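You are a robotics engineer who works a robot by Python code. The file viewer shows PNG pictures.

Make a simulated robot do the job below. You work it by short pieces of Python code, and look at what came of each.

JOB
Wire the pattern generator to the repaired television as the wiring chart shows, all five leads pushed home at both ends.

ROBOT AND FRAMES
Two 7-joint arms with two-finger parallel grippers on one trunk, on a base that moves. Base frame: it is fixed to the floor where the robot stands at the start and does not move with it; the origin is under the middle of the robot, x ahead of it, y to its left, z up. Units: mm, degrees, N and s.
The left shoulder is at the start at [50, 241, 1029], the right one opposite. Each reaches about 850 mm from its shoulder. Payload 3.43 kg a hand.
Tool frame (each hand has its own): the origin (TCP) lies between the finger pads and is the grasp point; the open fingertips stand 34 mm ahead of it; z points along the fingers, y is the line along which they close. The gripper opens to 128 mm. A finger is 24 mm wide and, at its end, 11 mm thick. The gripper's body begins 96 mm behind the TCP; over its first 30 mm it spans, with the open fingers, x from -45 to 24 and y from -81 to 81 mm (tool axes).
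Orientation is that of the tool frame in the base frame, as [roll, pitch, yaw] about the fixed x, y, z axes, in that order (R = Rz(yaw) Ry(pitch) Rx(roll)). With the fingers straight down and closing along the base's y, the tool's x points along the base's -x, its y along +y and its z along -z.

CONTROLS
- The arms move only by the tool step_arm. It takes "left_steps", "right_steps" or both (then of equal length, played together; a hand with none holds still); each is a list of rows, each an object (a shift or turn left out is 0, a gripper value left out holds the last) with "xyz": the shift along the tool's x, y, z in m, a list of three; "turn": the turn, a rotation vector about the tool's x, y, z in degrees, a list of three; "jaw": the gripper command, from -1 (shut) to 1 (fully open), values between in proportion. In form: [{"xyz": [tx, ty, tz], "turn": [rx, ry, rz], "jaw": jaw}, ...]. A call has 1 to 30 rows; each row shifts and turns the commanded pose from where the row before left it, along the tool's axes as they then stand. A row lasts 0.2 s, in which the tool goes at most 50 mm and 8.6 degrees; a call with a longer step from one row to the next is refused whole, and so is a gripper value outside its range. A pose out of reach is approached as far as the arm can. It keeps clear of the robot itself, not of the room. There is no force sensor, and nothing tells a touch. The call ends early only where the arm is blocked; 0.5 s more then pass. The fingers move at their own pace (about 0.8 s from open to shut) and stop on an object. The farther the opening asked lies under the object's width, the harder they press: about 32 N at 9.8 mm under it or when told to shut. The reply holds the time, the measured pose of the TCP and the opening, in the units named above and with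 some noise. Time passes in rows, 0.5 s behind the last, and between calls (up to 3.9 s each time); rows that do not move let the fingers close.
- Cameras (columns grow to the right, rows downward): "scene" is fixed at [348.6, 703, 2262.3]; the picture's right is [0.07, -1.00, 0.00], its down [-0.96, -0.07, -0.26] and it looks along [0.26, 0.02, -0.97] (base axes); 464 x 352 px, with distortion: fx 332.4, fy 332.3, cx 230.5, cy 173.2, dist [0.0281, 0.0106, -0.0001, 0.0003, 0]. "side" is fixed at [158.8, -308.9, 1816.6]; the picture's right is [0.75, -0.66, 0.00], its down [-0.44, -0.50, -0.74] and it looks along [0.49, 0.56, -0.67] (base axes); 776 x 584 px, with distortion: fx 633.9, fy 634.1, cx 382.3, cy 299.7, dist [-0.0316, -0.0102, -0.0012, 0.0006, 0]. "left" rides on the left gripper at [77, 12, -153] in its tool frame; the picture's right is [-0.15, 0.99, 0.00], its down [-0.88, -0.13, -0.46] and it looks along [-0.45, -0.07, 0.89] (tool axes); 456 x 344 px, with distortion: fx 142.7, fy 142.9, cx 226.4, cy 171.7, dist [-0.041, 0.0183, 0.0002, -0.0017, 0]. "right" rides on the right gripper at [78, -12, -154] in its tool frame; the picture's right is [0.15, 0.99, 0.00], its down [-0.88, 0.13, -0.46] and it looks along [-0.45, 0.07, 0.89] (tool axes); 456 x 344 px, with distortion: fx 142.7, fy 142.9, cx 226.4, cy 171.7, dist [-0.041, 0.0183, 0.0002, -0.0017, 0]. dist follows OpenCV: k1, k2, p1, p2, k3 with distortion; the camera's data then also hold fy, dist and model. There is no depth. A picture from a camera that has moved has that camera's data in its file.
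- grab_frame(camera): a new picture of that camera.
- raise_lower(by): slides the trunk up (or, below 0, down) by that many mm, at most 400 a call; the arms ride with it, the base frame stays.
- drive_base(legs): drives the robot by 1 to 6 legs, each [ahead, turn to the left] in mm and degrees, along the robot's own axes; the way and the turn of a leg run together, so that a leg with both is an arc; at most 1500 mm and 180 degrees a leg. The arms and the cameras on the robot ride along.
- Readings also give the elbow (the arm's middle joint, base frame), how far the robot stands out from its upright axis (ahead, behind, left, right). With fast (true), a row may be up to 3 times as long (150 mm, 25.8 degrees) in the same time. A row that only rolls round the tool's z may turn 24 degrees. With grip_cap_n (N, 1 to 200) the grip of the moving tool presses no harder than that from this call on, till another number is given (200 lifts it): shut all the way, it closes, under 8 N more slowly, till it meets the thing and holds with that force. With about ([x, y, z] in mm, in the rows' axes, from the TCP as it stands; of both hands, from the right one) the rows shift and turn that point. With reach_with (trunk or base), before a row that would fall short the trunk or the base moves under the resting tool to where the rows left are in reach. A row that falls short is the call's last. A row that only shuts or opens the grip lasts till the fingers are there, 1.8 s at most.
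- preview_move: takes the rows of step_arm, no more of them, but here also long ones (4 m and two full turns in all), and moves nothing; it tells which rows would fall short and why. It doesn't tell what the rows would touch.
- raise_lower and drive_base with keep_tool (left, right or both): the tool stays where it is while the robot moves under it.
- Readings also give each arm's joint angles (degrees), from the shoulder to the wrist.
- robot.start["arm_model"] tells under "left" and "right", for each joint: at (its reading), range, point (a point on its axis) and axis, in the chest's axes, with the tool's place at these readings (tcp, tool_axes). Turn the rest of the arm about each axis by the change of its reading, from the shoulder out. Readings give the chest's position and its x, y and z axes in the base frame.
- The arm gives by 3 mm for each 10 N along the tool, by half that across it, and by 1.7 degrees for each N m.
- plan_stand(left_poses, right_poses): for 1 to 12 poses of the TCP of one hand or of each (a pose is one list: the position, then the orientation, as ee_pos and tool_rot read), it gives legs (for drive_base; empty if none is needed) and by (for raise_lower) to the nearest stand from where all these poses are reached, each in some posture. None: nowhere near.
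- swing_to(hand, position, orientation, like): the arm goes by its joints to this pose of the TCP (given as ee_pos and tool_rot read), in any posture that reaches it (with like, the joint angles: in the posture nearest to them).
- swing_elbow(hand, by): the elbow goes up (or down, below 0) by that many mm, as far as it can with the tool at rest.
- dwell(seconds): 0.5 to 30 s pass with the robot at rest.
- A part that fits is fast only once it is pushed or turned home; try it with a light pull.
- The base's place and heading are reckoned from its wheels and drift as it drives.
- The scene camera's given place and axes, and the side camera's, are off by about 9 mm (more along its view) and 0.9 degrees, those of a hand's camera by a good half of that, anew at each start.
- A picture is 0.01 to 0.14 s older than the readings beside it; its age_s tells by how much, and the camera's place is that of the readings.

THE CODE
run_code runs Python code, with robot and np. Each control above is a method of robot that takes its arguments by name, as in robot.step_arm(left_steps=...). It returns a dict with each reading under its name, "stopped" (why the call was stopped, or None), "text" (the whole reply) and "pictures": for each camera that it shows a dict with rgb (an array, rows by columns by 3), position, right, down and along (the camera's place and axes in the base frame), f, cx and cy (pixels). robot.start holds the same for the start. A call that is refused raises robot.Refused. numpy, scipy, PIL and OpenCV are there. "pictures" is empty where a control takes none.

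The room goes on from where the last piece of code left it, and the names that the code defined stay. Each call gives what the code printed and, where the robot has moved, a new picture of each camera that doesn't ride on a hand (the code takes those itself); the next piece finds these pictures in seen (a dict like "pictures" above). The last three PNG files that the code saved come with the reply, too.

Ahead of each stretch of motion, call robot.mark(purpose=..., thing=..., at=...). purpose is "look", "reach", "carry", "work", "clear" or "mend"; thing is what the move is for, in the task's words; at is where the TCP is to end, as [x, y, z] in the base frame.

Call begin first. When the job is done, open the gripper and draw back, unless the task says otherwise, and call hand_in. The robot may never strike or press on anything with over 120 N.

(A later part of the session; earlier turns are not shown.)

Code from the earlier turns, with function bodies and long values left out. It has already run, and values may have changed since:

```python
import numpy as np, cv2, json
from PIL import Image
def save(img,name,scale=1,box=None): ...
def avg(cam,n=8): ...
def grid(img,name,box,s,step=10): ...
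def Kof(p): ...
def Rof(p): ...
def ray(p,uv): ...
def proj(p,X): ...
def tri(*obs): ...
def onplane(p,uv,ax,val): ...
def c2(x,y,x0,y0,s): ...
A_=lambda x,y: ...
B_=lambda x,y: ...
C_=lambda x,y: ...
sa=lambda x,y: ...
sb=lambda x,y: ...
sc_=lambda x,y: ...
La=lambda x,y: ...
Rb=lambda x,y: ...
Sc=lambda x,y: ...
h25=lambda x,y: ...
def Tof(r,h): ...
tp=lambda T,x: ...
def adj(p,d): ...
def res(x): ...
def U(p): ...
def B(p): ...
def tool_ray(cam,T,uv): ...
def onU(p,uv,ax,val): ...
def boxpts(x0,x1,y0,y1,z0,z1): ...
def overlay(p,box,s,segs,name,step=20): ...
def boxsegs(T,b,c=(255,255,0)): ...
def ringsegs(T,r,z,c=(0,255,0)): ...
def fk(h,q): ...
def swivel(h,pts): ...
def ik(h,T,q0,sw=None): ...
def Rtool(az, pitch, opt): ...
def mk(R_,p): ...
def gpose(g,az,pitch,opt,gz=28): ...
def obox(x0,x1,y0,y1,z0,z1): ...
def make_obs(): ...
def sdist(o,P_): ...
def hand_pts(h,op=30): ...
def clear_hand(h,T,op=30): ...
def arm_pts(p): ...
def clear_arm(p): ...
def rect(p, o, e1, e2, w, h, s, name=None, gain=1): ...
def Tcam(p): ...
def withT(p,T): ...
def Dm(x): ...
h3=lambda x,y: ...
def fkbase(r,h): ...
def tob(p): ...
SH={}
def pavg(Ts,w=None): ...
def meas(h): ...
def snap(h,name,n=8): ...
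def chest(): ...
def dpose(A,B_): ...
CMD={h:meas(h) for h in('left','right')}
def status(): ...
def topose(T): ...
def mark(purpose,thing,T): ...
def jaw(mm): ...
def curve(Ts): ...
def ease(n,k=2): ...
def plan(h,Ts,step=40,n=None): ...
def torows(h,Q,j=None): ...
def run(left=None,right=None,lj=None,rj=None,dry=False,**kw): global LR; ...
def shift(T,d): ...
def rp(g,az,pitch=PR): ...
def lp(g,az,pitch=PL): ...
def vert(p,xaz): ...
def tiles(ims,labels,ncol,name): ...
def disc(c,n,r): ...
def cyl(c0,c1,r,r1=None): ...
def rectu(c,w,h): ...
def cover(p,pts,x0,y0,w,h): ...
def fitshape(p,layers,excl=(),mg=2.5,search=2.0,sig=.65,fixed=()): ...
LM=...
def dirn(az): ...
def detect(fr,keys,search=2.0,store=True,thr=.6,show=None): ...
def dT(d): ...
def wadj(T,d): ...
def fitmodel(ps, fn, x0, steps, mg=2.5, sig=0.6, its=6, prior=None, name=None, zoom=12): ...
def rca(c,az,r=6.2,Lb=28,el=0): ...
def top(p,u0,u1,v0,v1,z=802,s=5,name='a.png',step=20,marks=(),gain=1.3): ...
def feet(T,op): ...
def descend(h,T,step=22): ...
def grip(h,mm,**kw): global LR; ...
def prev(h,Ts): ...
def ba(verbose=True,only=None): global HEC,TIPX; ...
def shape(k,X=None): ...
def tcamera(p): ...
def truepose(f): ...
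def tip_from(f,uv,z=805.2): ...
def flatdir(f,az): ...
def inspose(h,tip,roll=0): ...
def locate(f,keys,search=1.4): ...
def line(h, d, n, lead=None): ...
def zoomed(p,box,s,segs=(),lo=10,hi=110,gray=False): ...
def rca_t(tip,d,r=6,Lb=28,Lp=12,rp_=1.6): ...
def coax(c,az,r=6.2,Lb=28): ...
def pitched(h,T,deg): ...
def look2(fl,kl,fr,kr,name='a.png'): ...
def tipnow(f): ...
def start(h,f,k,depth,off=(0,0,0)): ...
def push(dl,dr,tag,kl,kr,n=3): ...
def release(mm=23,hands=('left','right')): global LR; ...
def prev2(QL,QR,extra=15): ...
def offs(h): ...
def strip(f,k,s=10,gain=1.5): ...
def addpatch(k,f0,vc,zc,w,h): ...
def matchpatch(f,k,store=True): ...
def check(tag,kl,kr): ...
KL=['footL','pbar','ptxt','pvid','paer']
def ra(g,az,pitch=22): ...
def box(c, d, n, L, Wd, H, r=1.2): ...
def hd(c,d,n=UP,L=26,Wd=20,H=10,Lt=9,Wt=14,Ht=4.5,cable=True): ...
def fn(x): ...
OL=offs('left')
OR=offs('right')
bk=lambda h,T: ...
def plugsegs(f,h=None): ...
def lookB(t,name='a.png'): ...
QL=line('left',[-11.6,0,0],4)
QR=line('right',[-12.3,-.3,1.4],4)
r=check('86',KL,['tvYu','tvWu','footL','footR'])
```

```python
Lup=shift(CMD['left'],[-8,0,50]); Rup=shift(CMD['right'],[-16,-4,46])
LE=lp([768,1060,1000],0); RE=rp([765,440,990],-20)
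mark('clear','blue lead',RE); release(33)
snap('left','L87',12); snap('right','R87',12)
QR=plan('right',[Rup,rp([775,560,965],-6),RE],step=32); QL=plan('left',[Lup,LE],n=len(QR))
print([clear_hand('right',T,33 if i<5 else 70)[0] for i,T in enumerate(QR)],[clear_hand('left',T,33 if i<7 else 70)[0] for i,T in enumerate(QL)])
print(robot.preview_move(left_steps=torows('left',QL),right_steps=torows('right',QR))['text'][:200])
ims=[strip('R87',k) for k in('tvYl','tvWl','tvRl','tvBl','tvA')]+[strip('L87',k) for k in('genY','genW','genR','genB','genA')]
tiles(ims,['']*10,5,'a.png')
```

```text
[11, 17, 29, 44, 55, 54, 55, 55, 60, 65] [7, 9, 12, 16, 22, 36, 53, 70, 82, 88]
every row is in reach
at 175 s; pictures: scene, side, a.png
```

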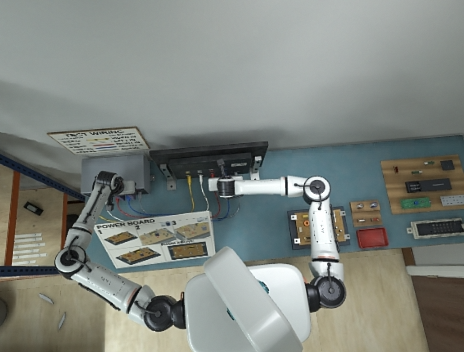

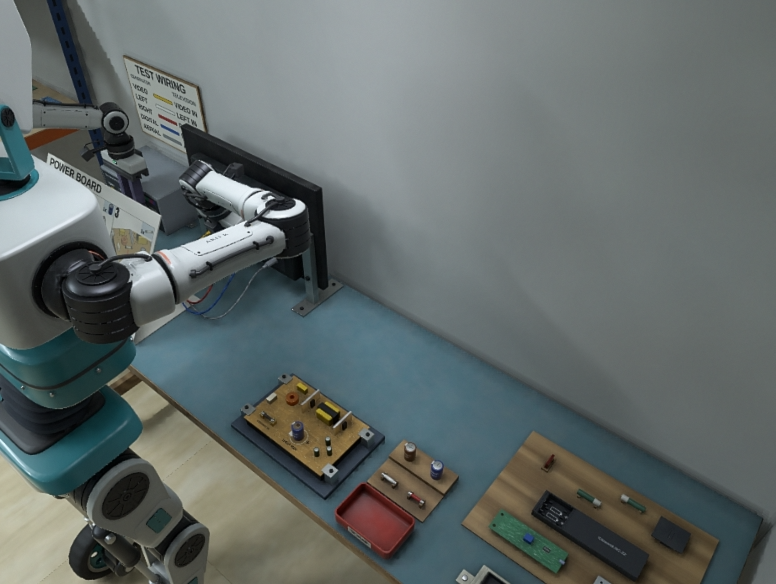

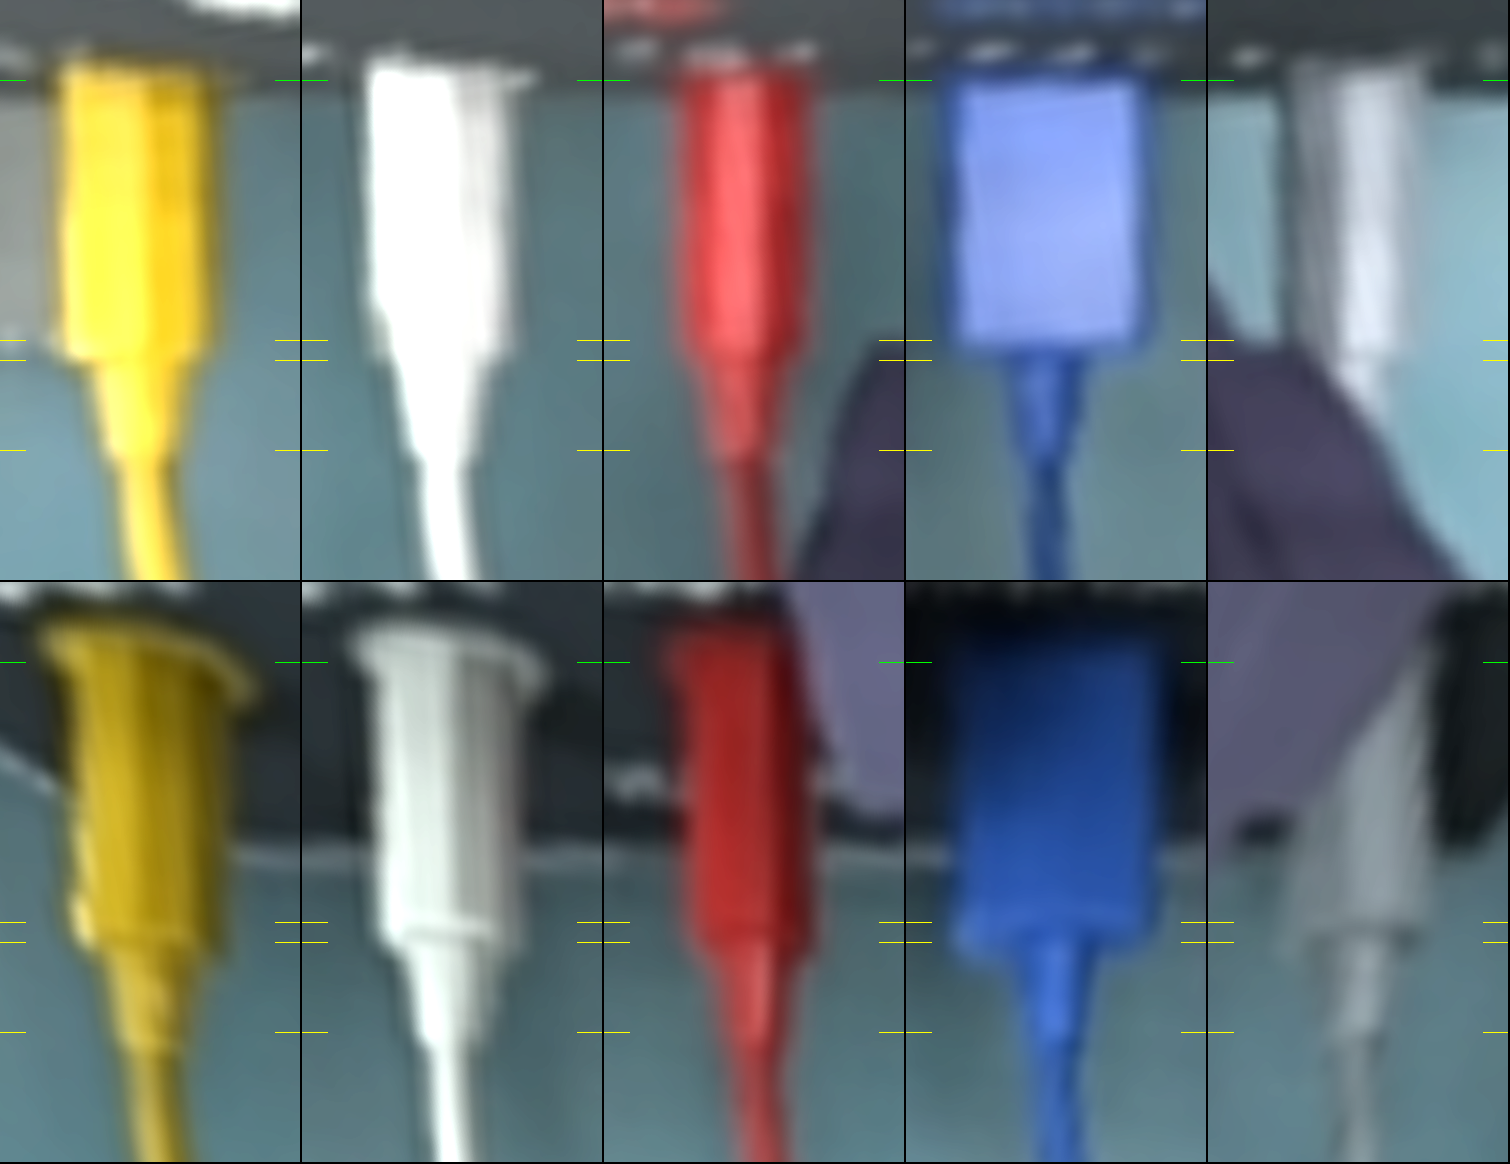

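```python
run(left=QL,right=QR,lj={7:70},rj={5:70}); status()
for h,n in(('left','L88'),('right','R88'),('side','S88'),('scene','C88')): snap(h,n,12)
a=rect(SH['L88'],[807.5,1230,915],[0,-1,0],[0,0,-1],270,125,4,gain=1.8)
b=rect(SH['S88'],[848.1,830,990],[0,-1,0],[0,0,-1],300,150,3.6,gain=1.8)
Image.fromarray(np.vstack([a[:,:1080],b[:,:1080]])).save('a.png')
save(SH['C88']['rgb'].astype(np.uint8),'b.png',6,(40,120,290,280))
save(SH['S88']['rgb'].astype(np.uint8),'c.png',5,(90,40,350,330))
```

```text
t 177.6 stopped None chest [ 313.15  603.44 1224.1 ] [("left joints allow a turn about the tool's z of", [180.0, -150.0]), ("right joints allow a turn about the tool's z of", [70.0, -280.0])]
left [ 766.94 1060.57 1028.35] err [-2.02  0.57  0.86 -0.09 -0.08  0.34] op 69.9 
   q [102.5  67.  -99.6  85.7  95.4 -94.   16.7] sw 2 (147, 'sign') (89, 'gen')
right [ 754.96  440.29 1020.04] err [-1.88 -2.68  0.54  0.25 -0.12 -0.12] op 70.2 
   q [  93.4   43.2  -90.7  124.5 -108.6   94.6  102.4] sw 1 (199, 'screen') (68, 'housing')
at 178 s; pictures: scene, side, a.png, b.png, c.png
```

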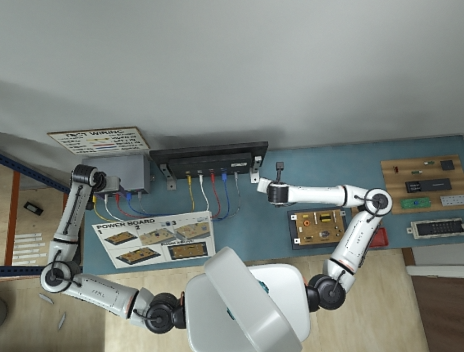

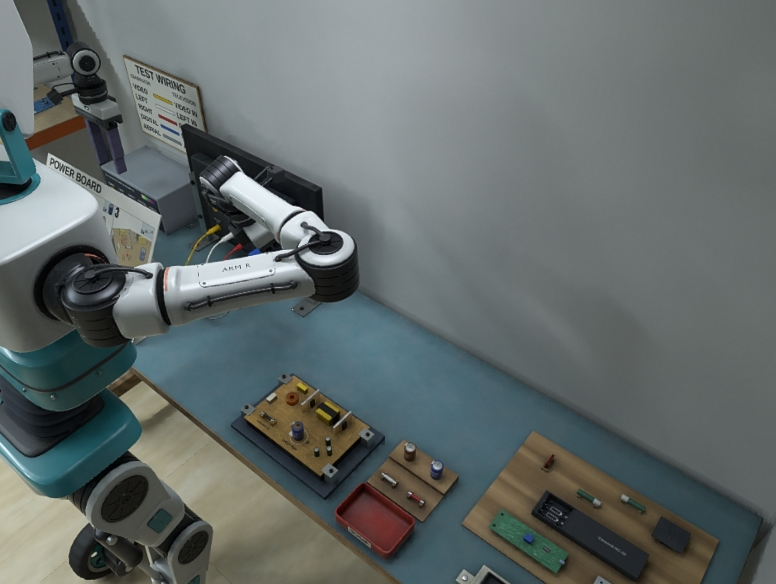

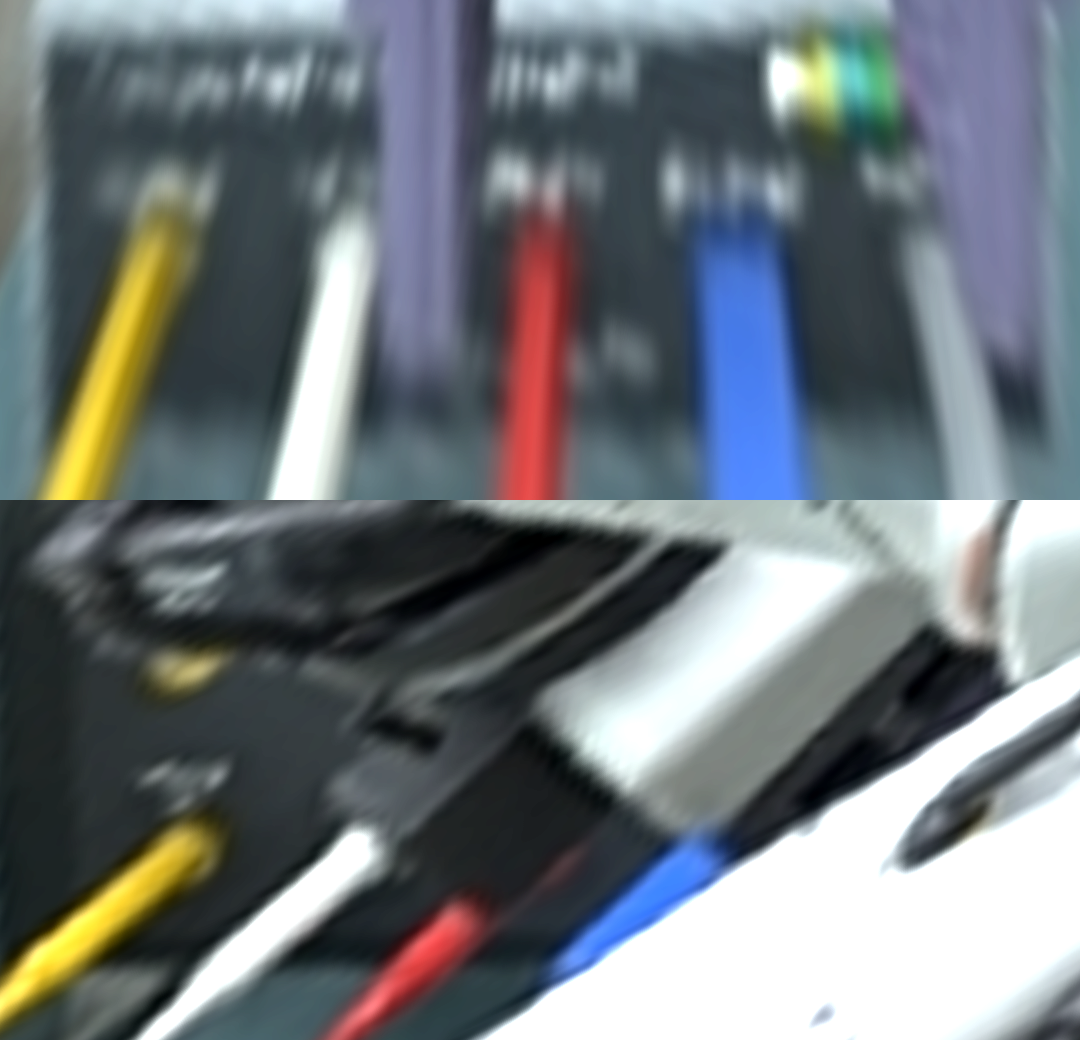

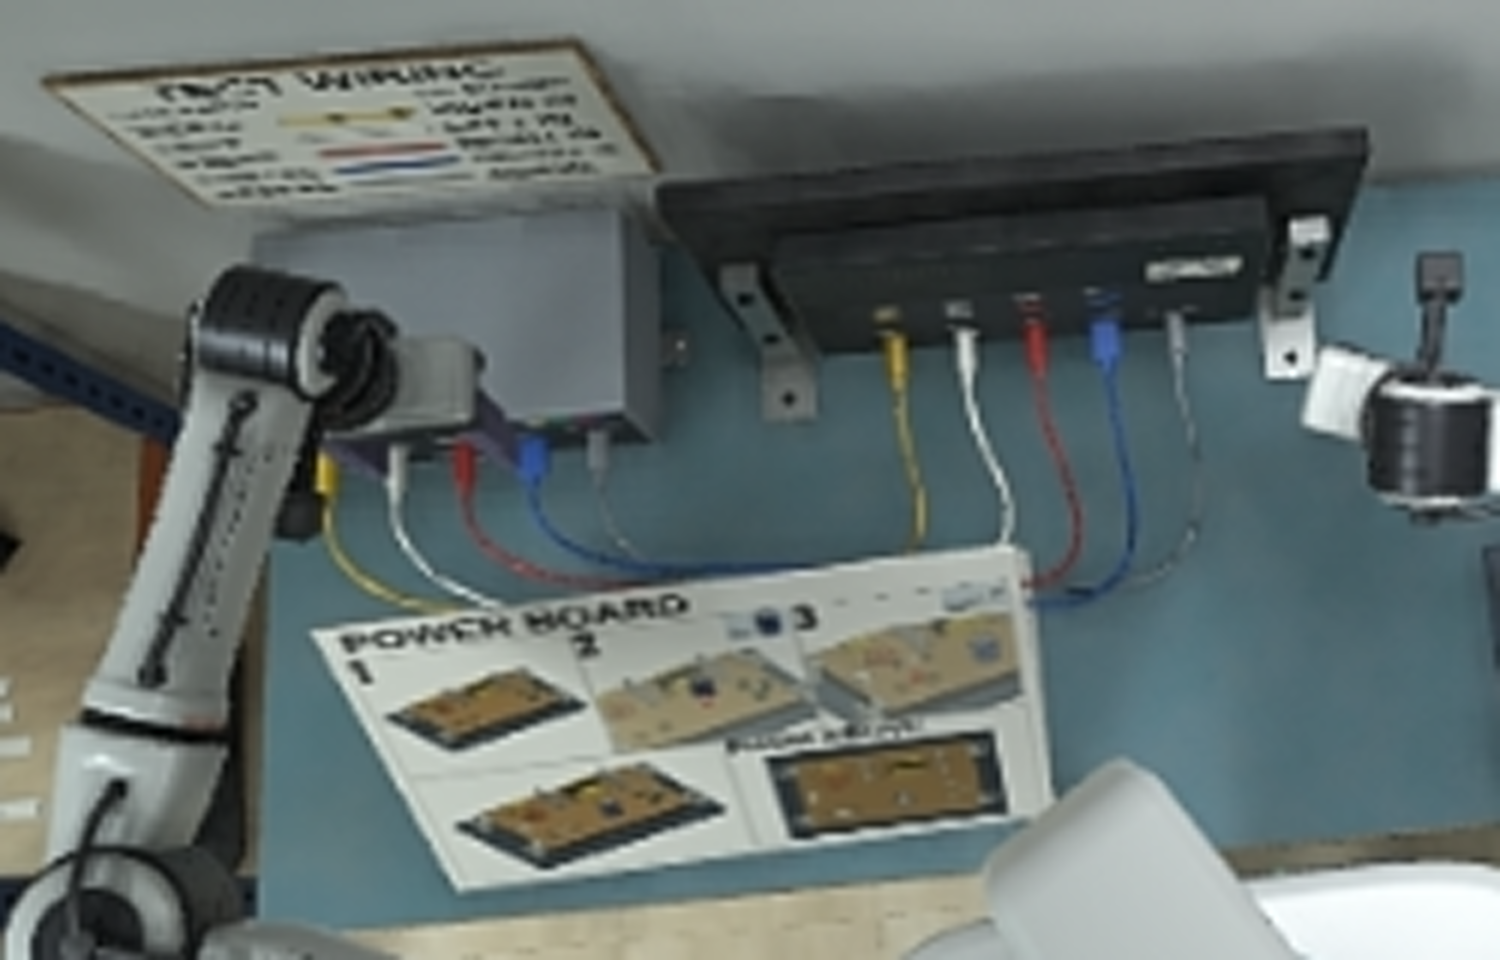

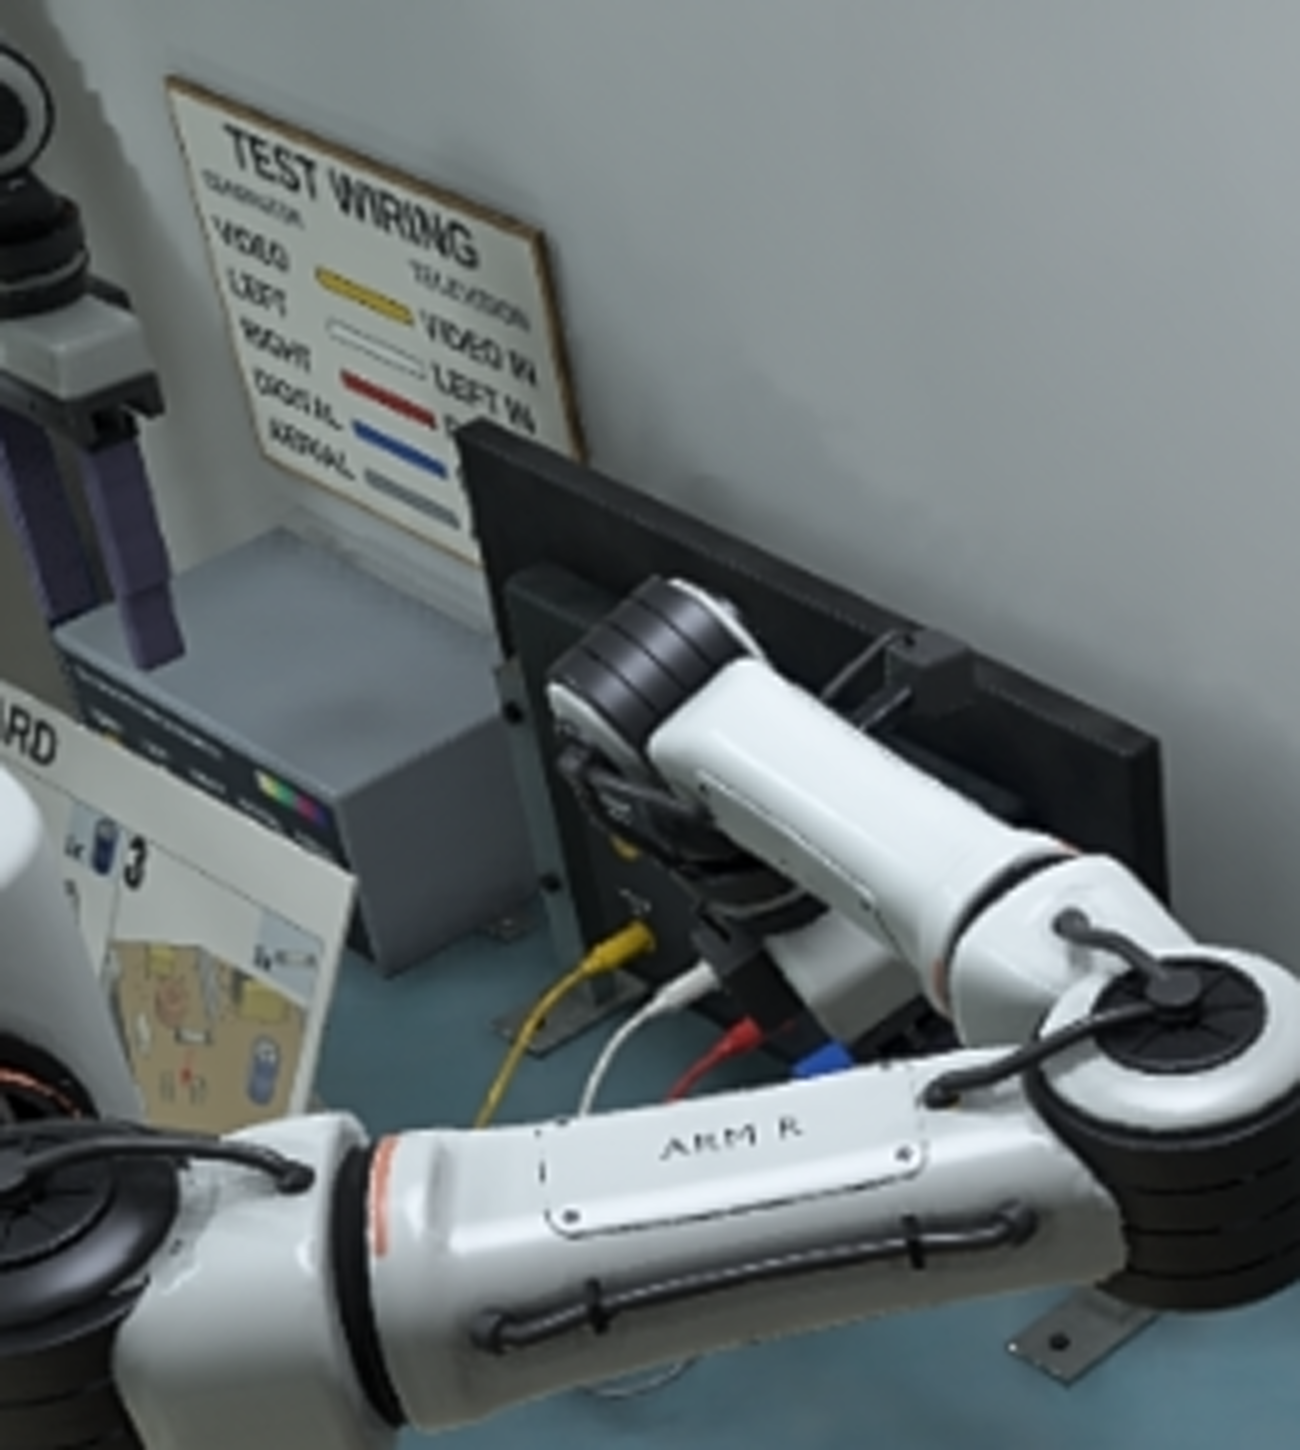

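```python
fs=[f for f in SH if SH[f]['h']=='left']
def vis(f,X):
    p=SH[f]; uv=proj(p,np.array(X,float)); z=(np.array(X)-p['position'])@p['along']; return z>50 and 5<uv[0]<450 and 5<uv[1]<338
print([(f,np.round(SH[f]['position']).tolist()) for f in fs if vis(f,[960,1000,1000])][:30])
ims=[];lb=[]
for f in [f for f in SH if SH[f]['h']=='side'][:1]+['S66']+[f for f in ('R13','R14','L10','L30','L13') if f in SH]:
    ims.append(rect(SH[f],[848.1,705,985],[0,-1,0],[0,0,-1],150,110,3.4,gain=1.8)); lb.append(f)
tiles(ims,lb,3,'a.png')
s0=robot.start['pictures']; 
a=np.hstack([s0['side']['rgb'],SH['S88']['rgb']]); Image.fromarray(a.astype(np.uint8)).save('b.png')
a=np.hstack([s0['scene']['rgb'],SH['C88']['rgb']]); Image.fromarray(cv2.resize(a.astype(np.uint8),None,fx=1.7,fy=1.7,interpolation=cv2.INTER_CUBIC)).save('c.png')
```

```text
[('L4', [666.0, 961.0, 1325.0]), ('L5', [700.0, 917.0, 1302.0]), ('L3', [606.0, 1110.0, 1387.0]), ('L8', [657.0, 861.0, 1387.0]), ('L9', [662.0, 468.0, 1303.0]), ('L13', [693.0, 978.0, 1150.0]), ('L23', [691.0, 994.0, 1158.0]), ('L25', [691.0, 996.0, 1158.0]), ('L39', [692.0, 945.0, 1160.0]), ('L51', [691.0, 972.0, 1162.0]), ('L66', [691.0, 972.0, 1160.0]), ('L74', [687.0, 777.0, 1177.0]), ('L88', [691.0, 1073.0, 1194.0])]
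at 178 s; pictures: a.png, b.png, c.png
```

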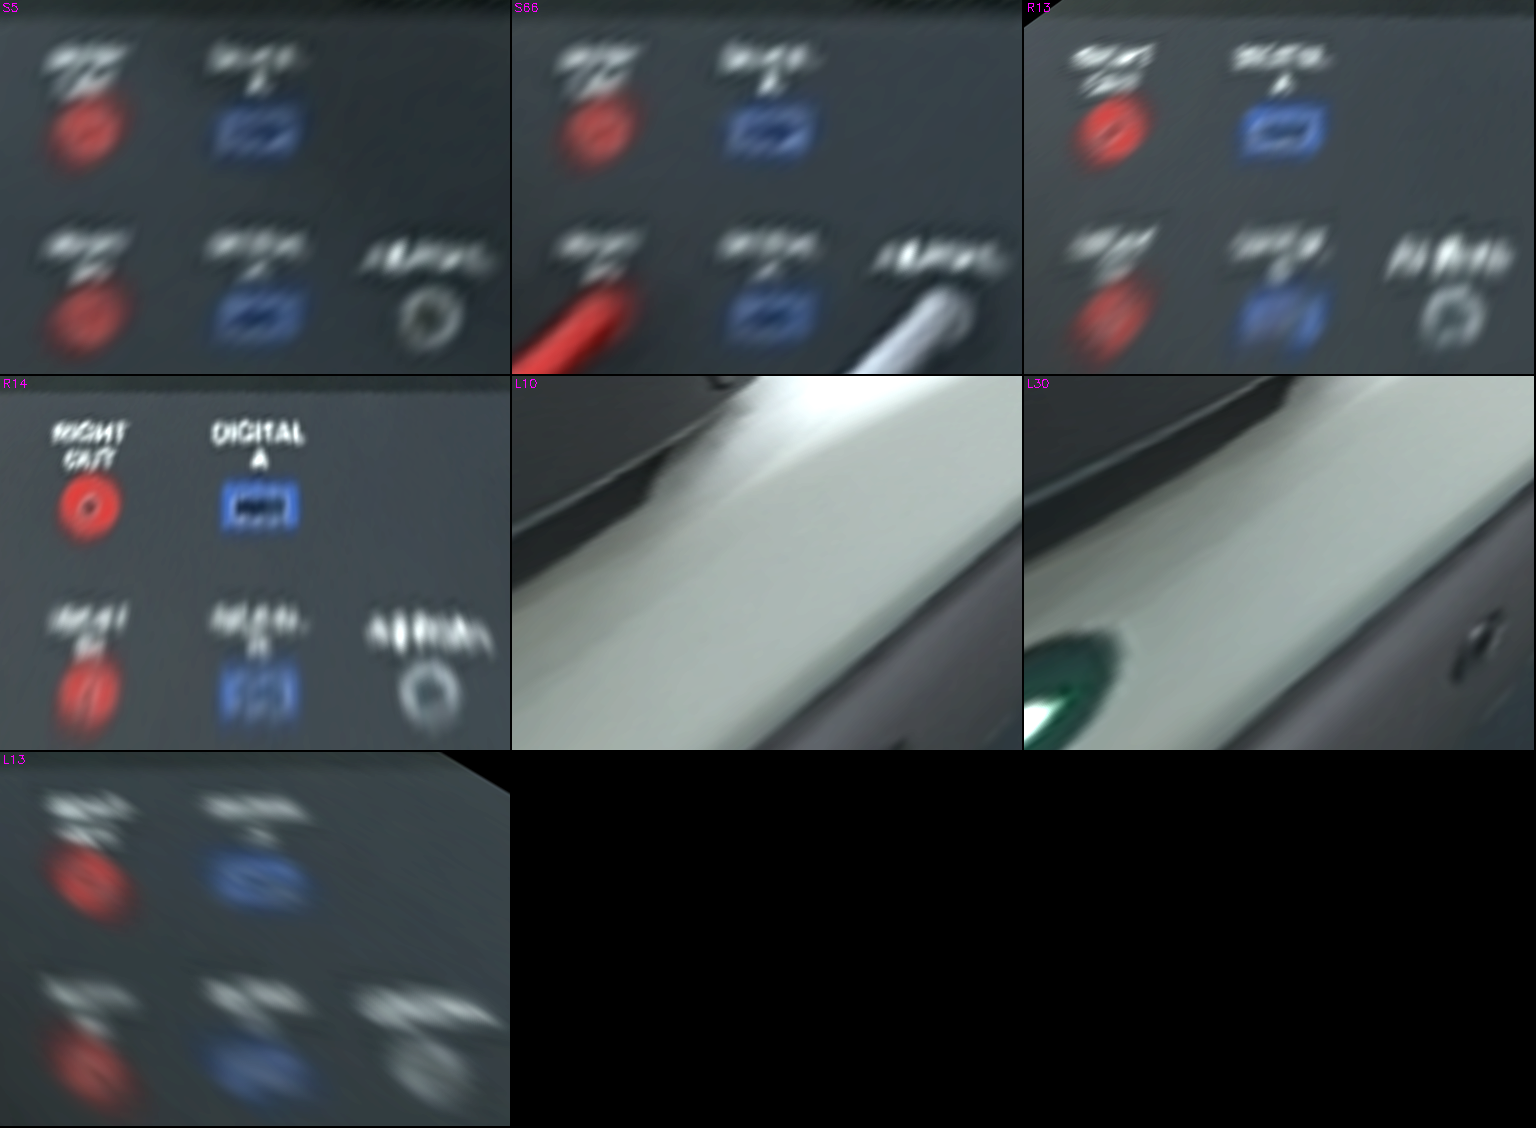

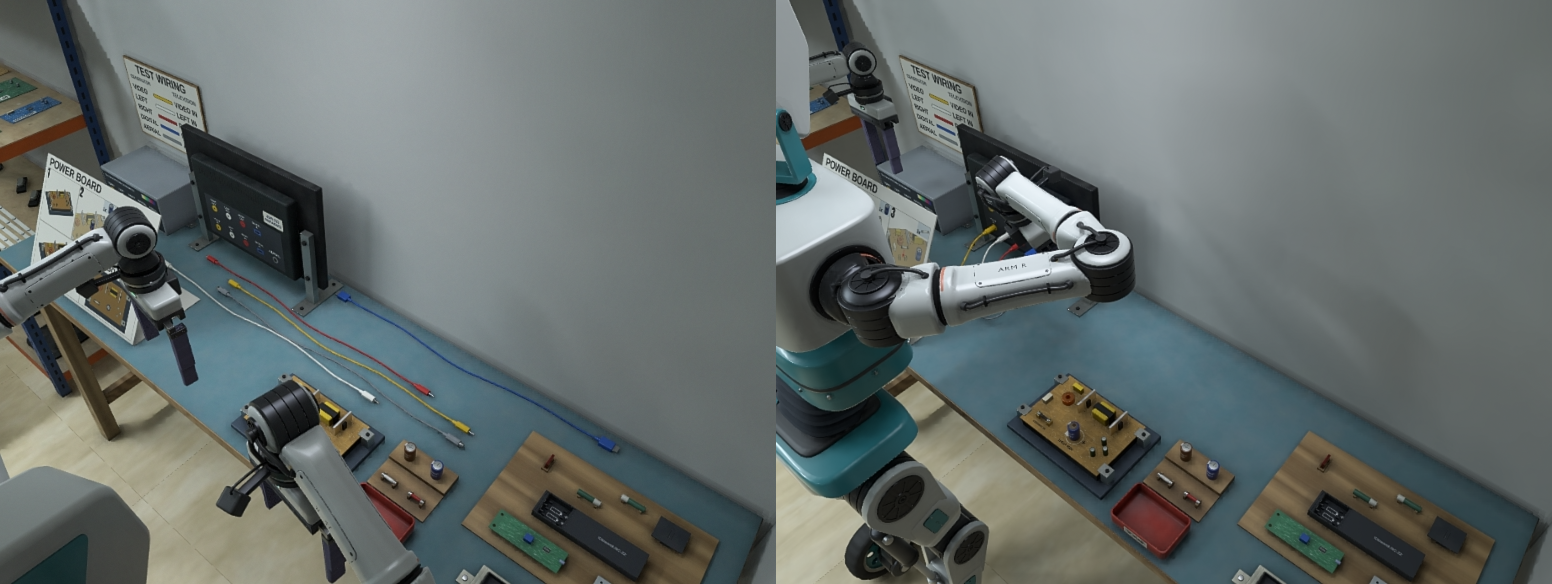

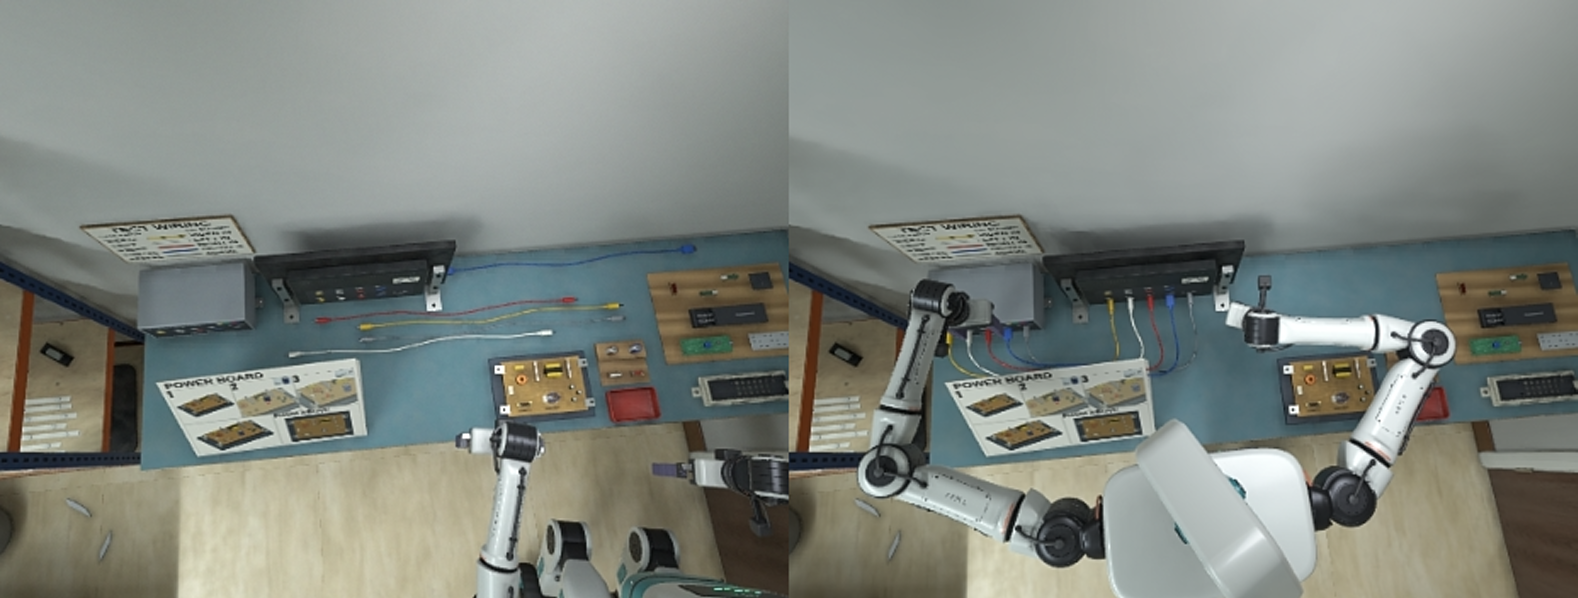

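```python
ims=[];lb=[]
for f in ['L4','L5','L3','L8']:
    ims.append(rect(SH[f],[966,1300,1180],[0,-1,0],[0,0,-1],400,280,1.9,gain=1.3)); lb.append(f)
tiles(ims,lb,2,'a.png')
```

```text
at 178 s; pictures: a.png
```

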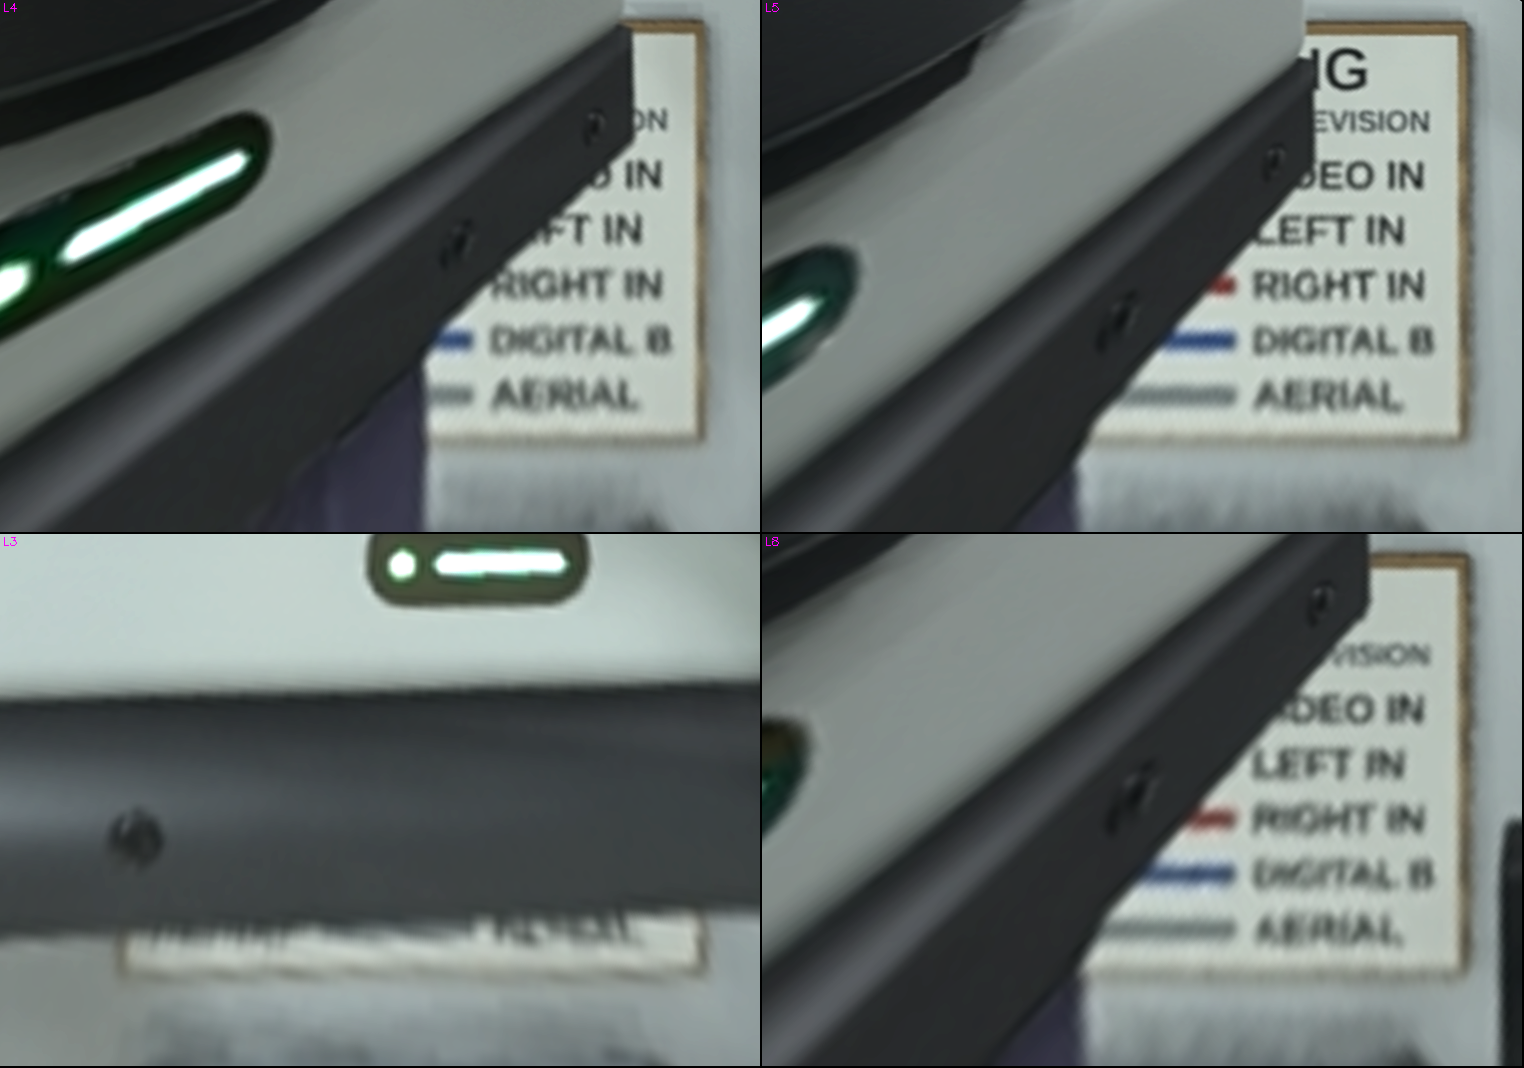

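Request:
hand_in()

```text
Handed in.
```

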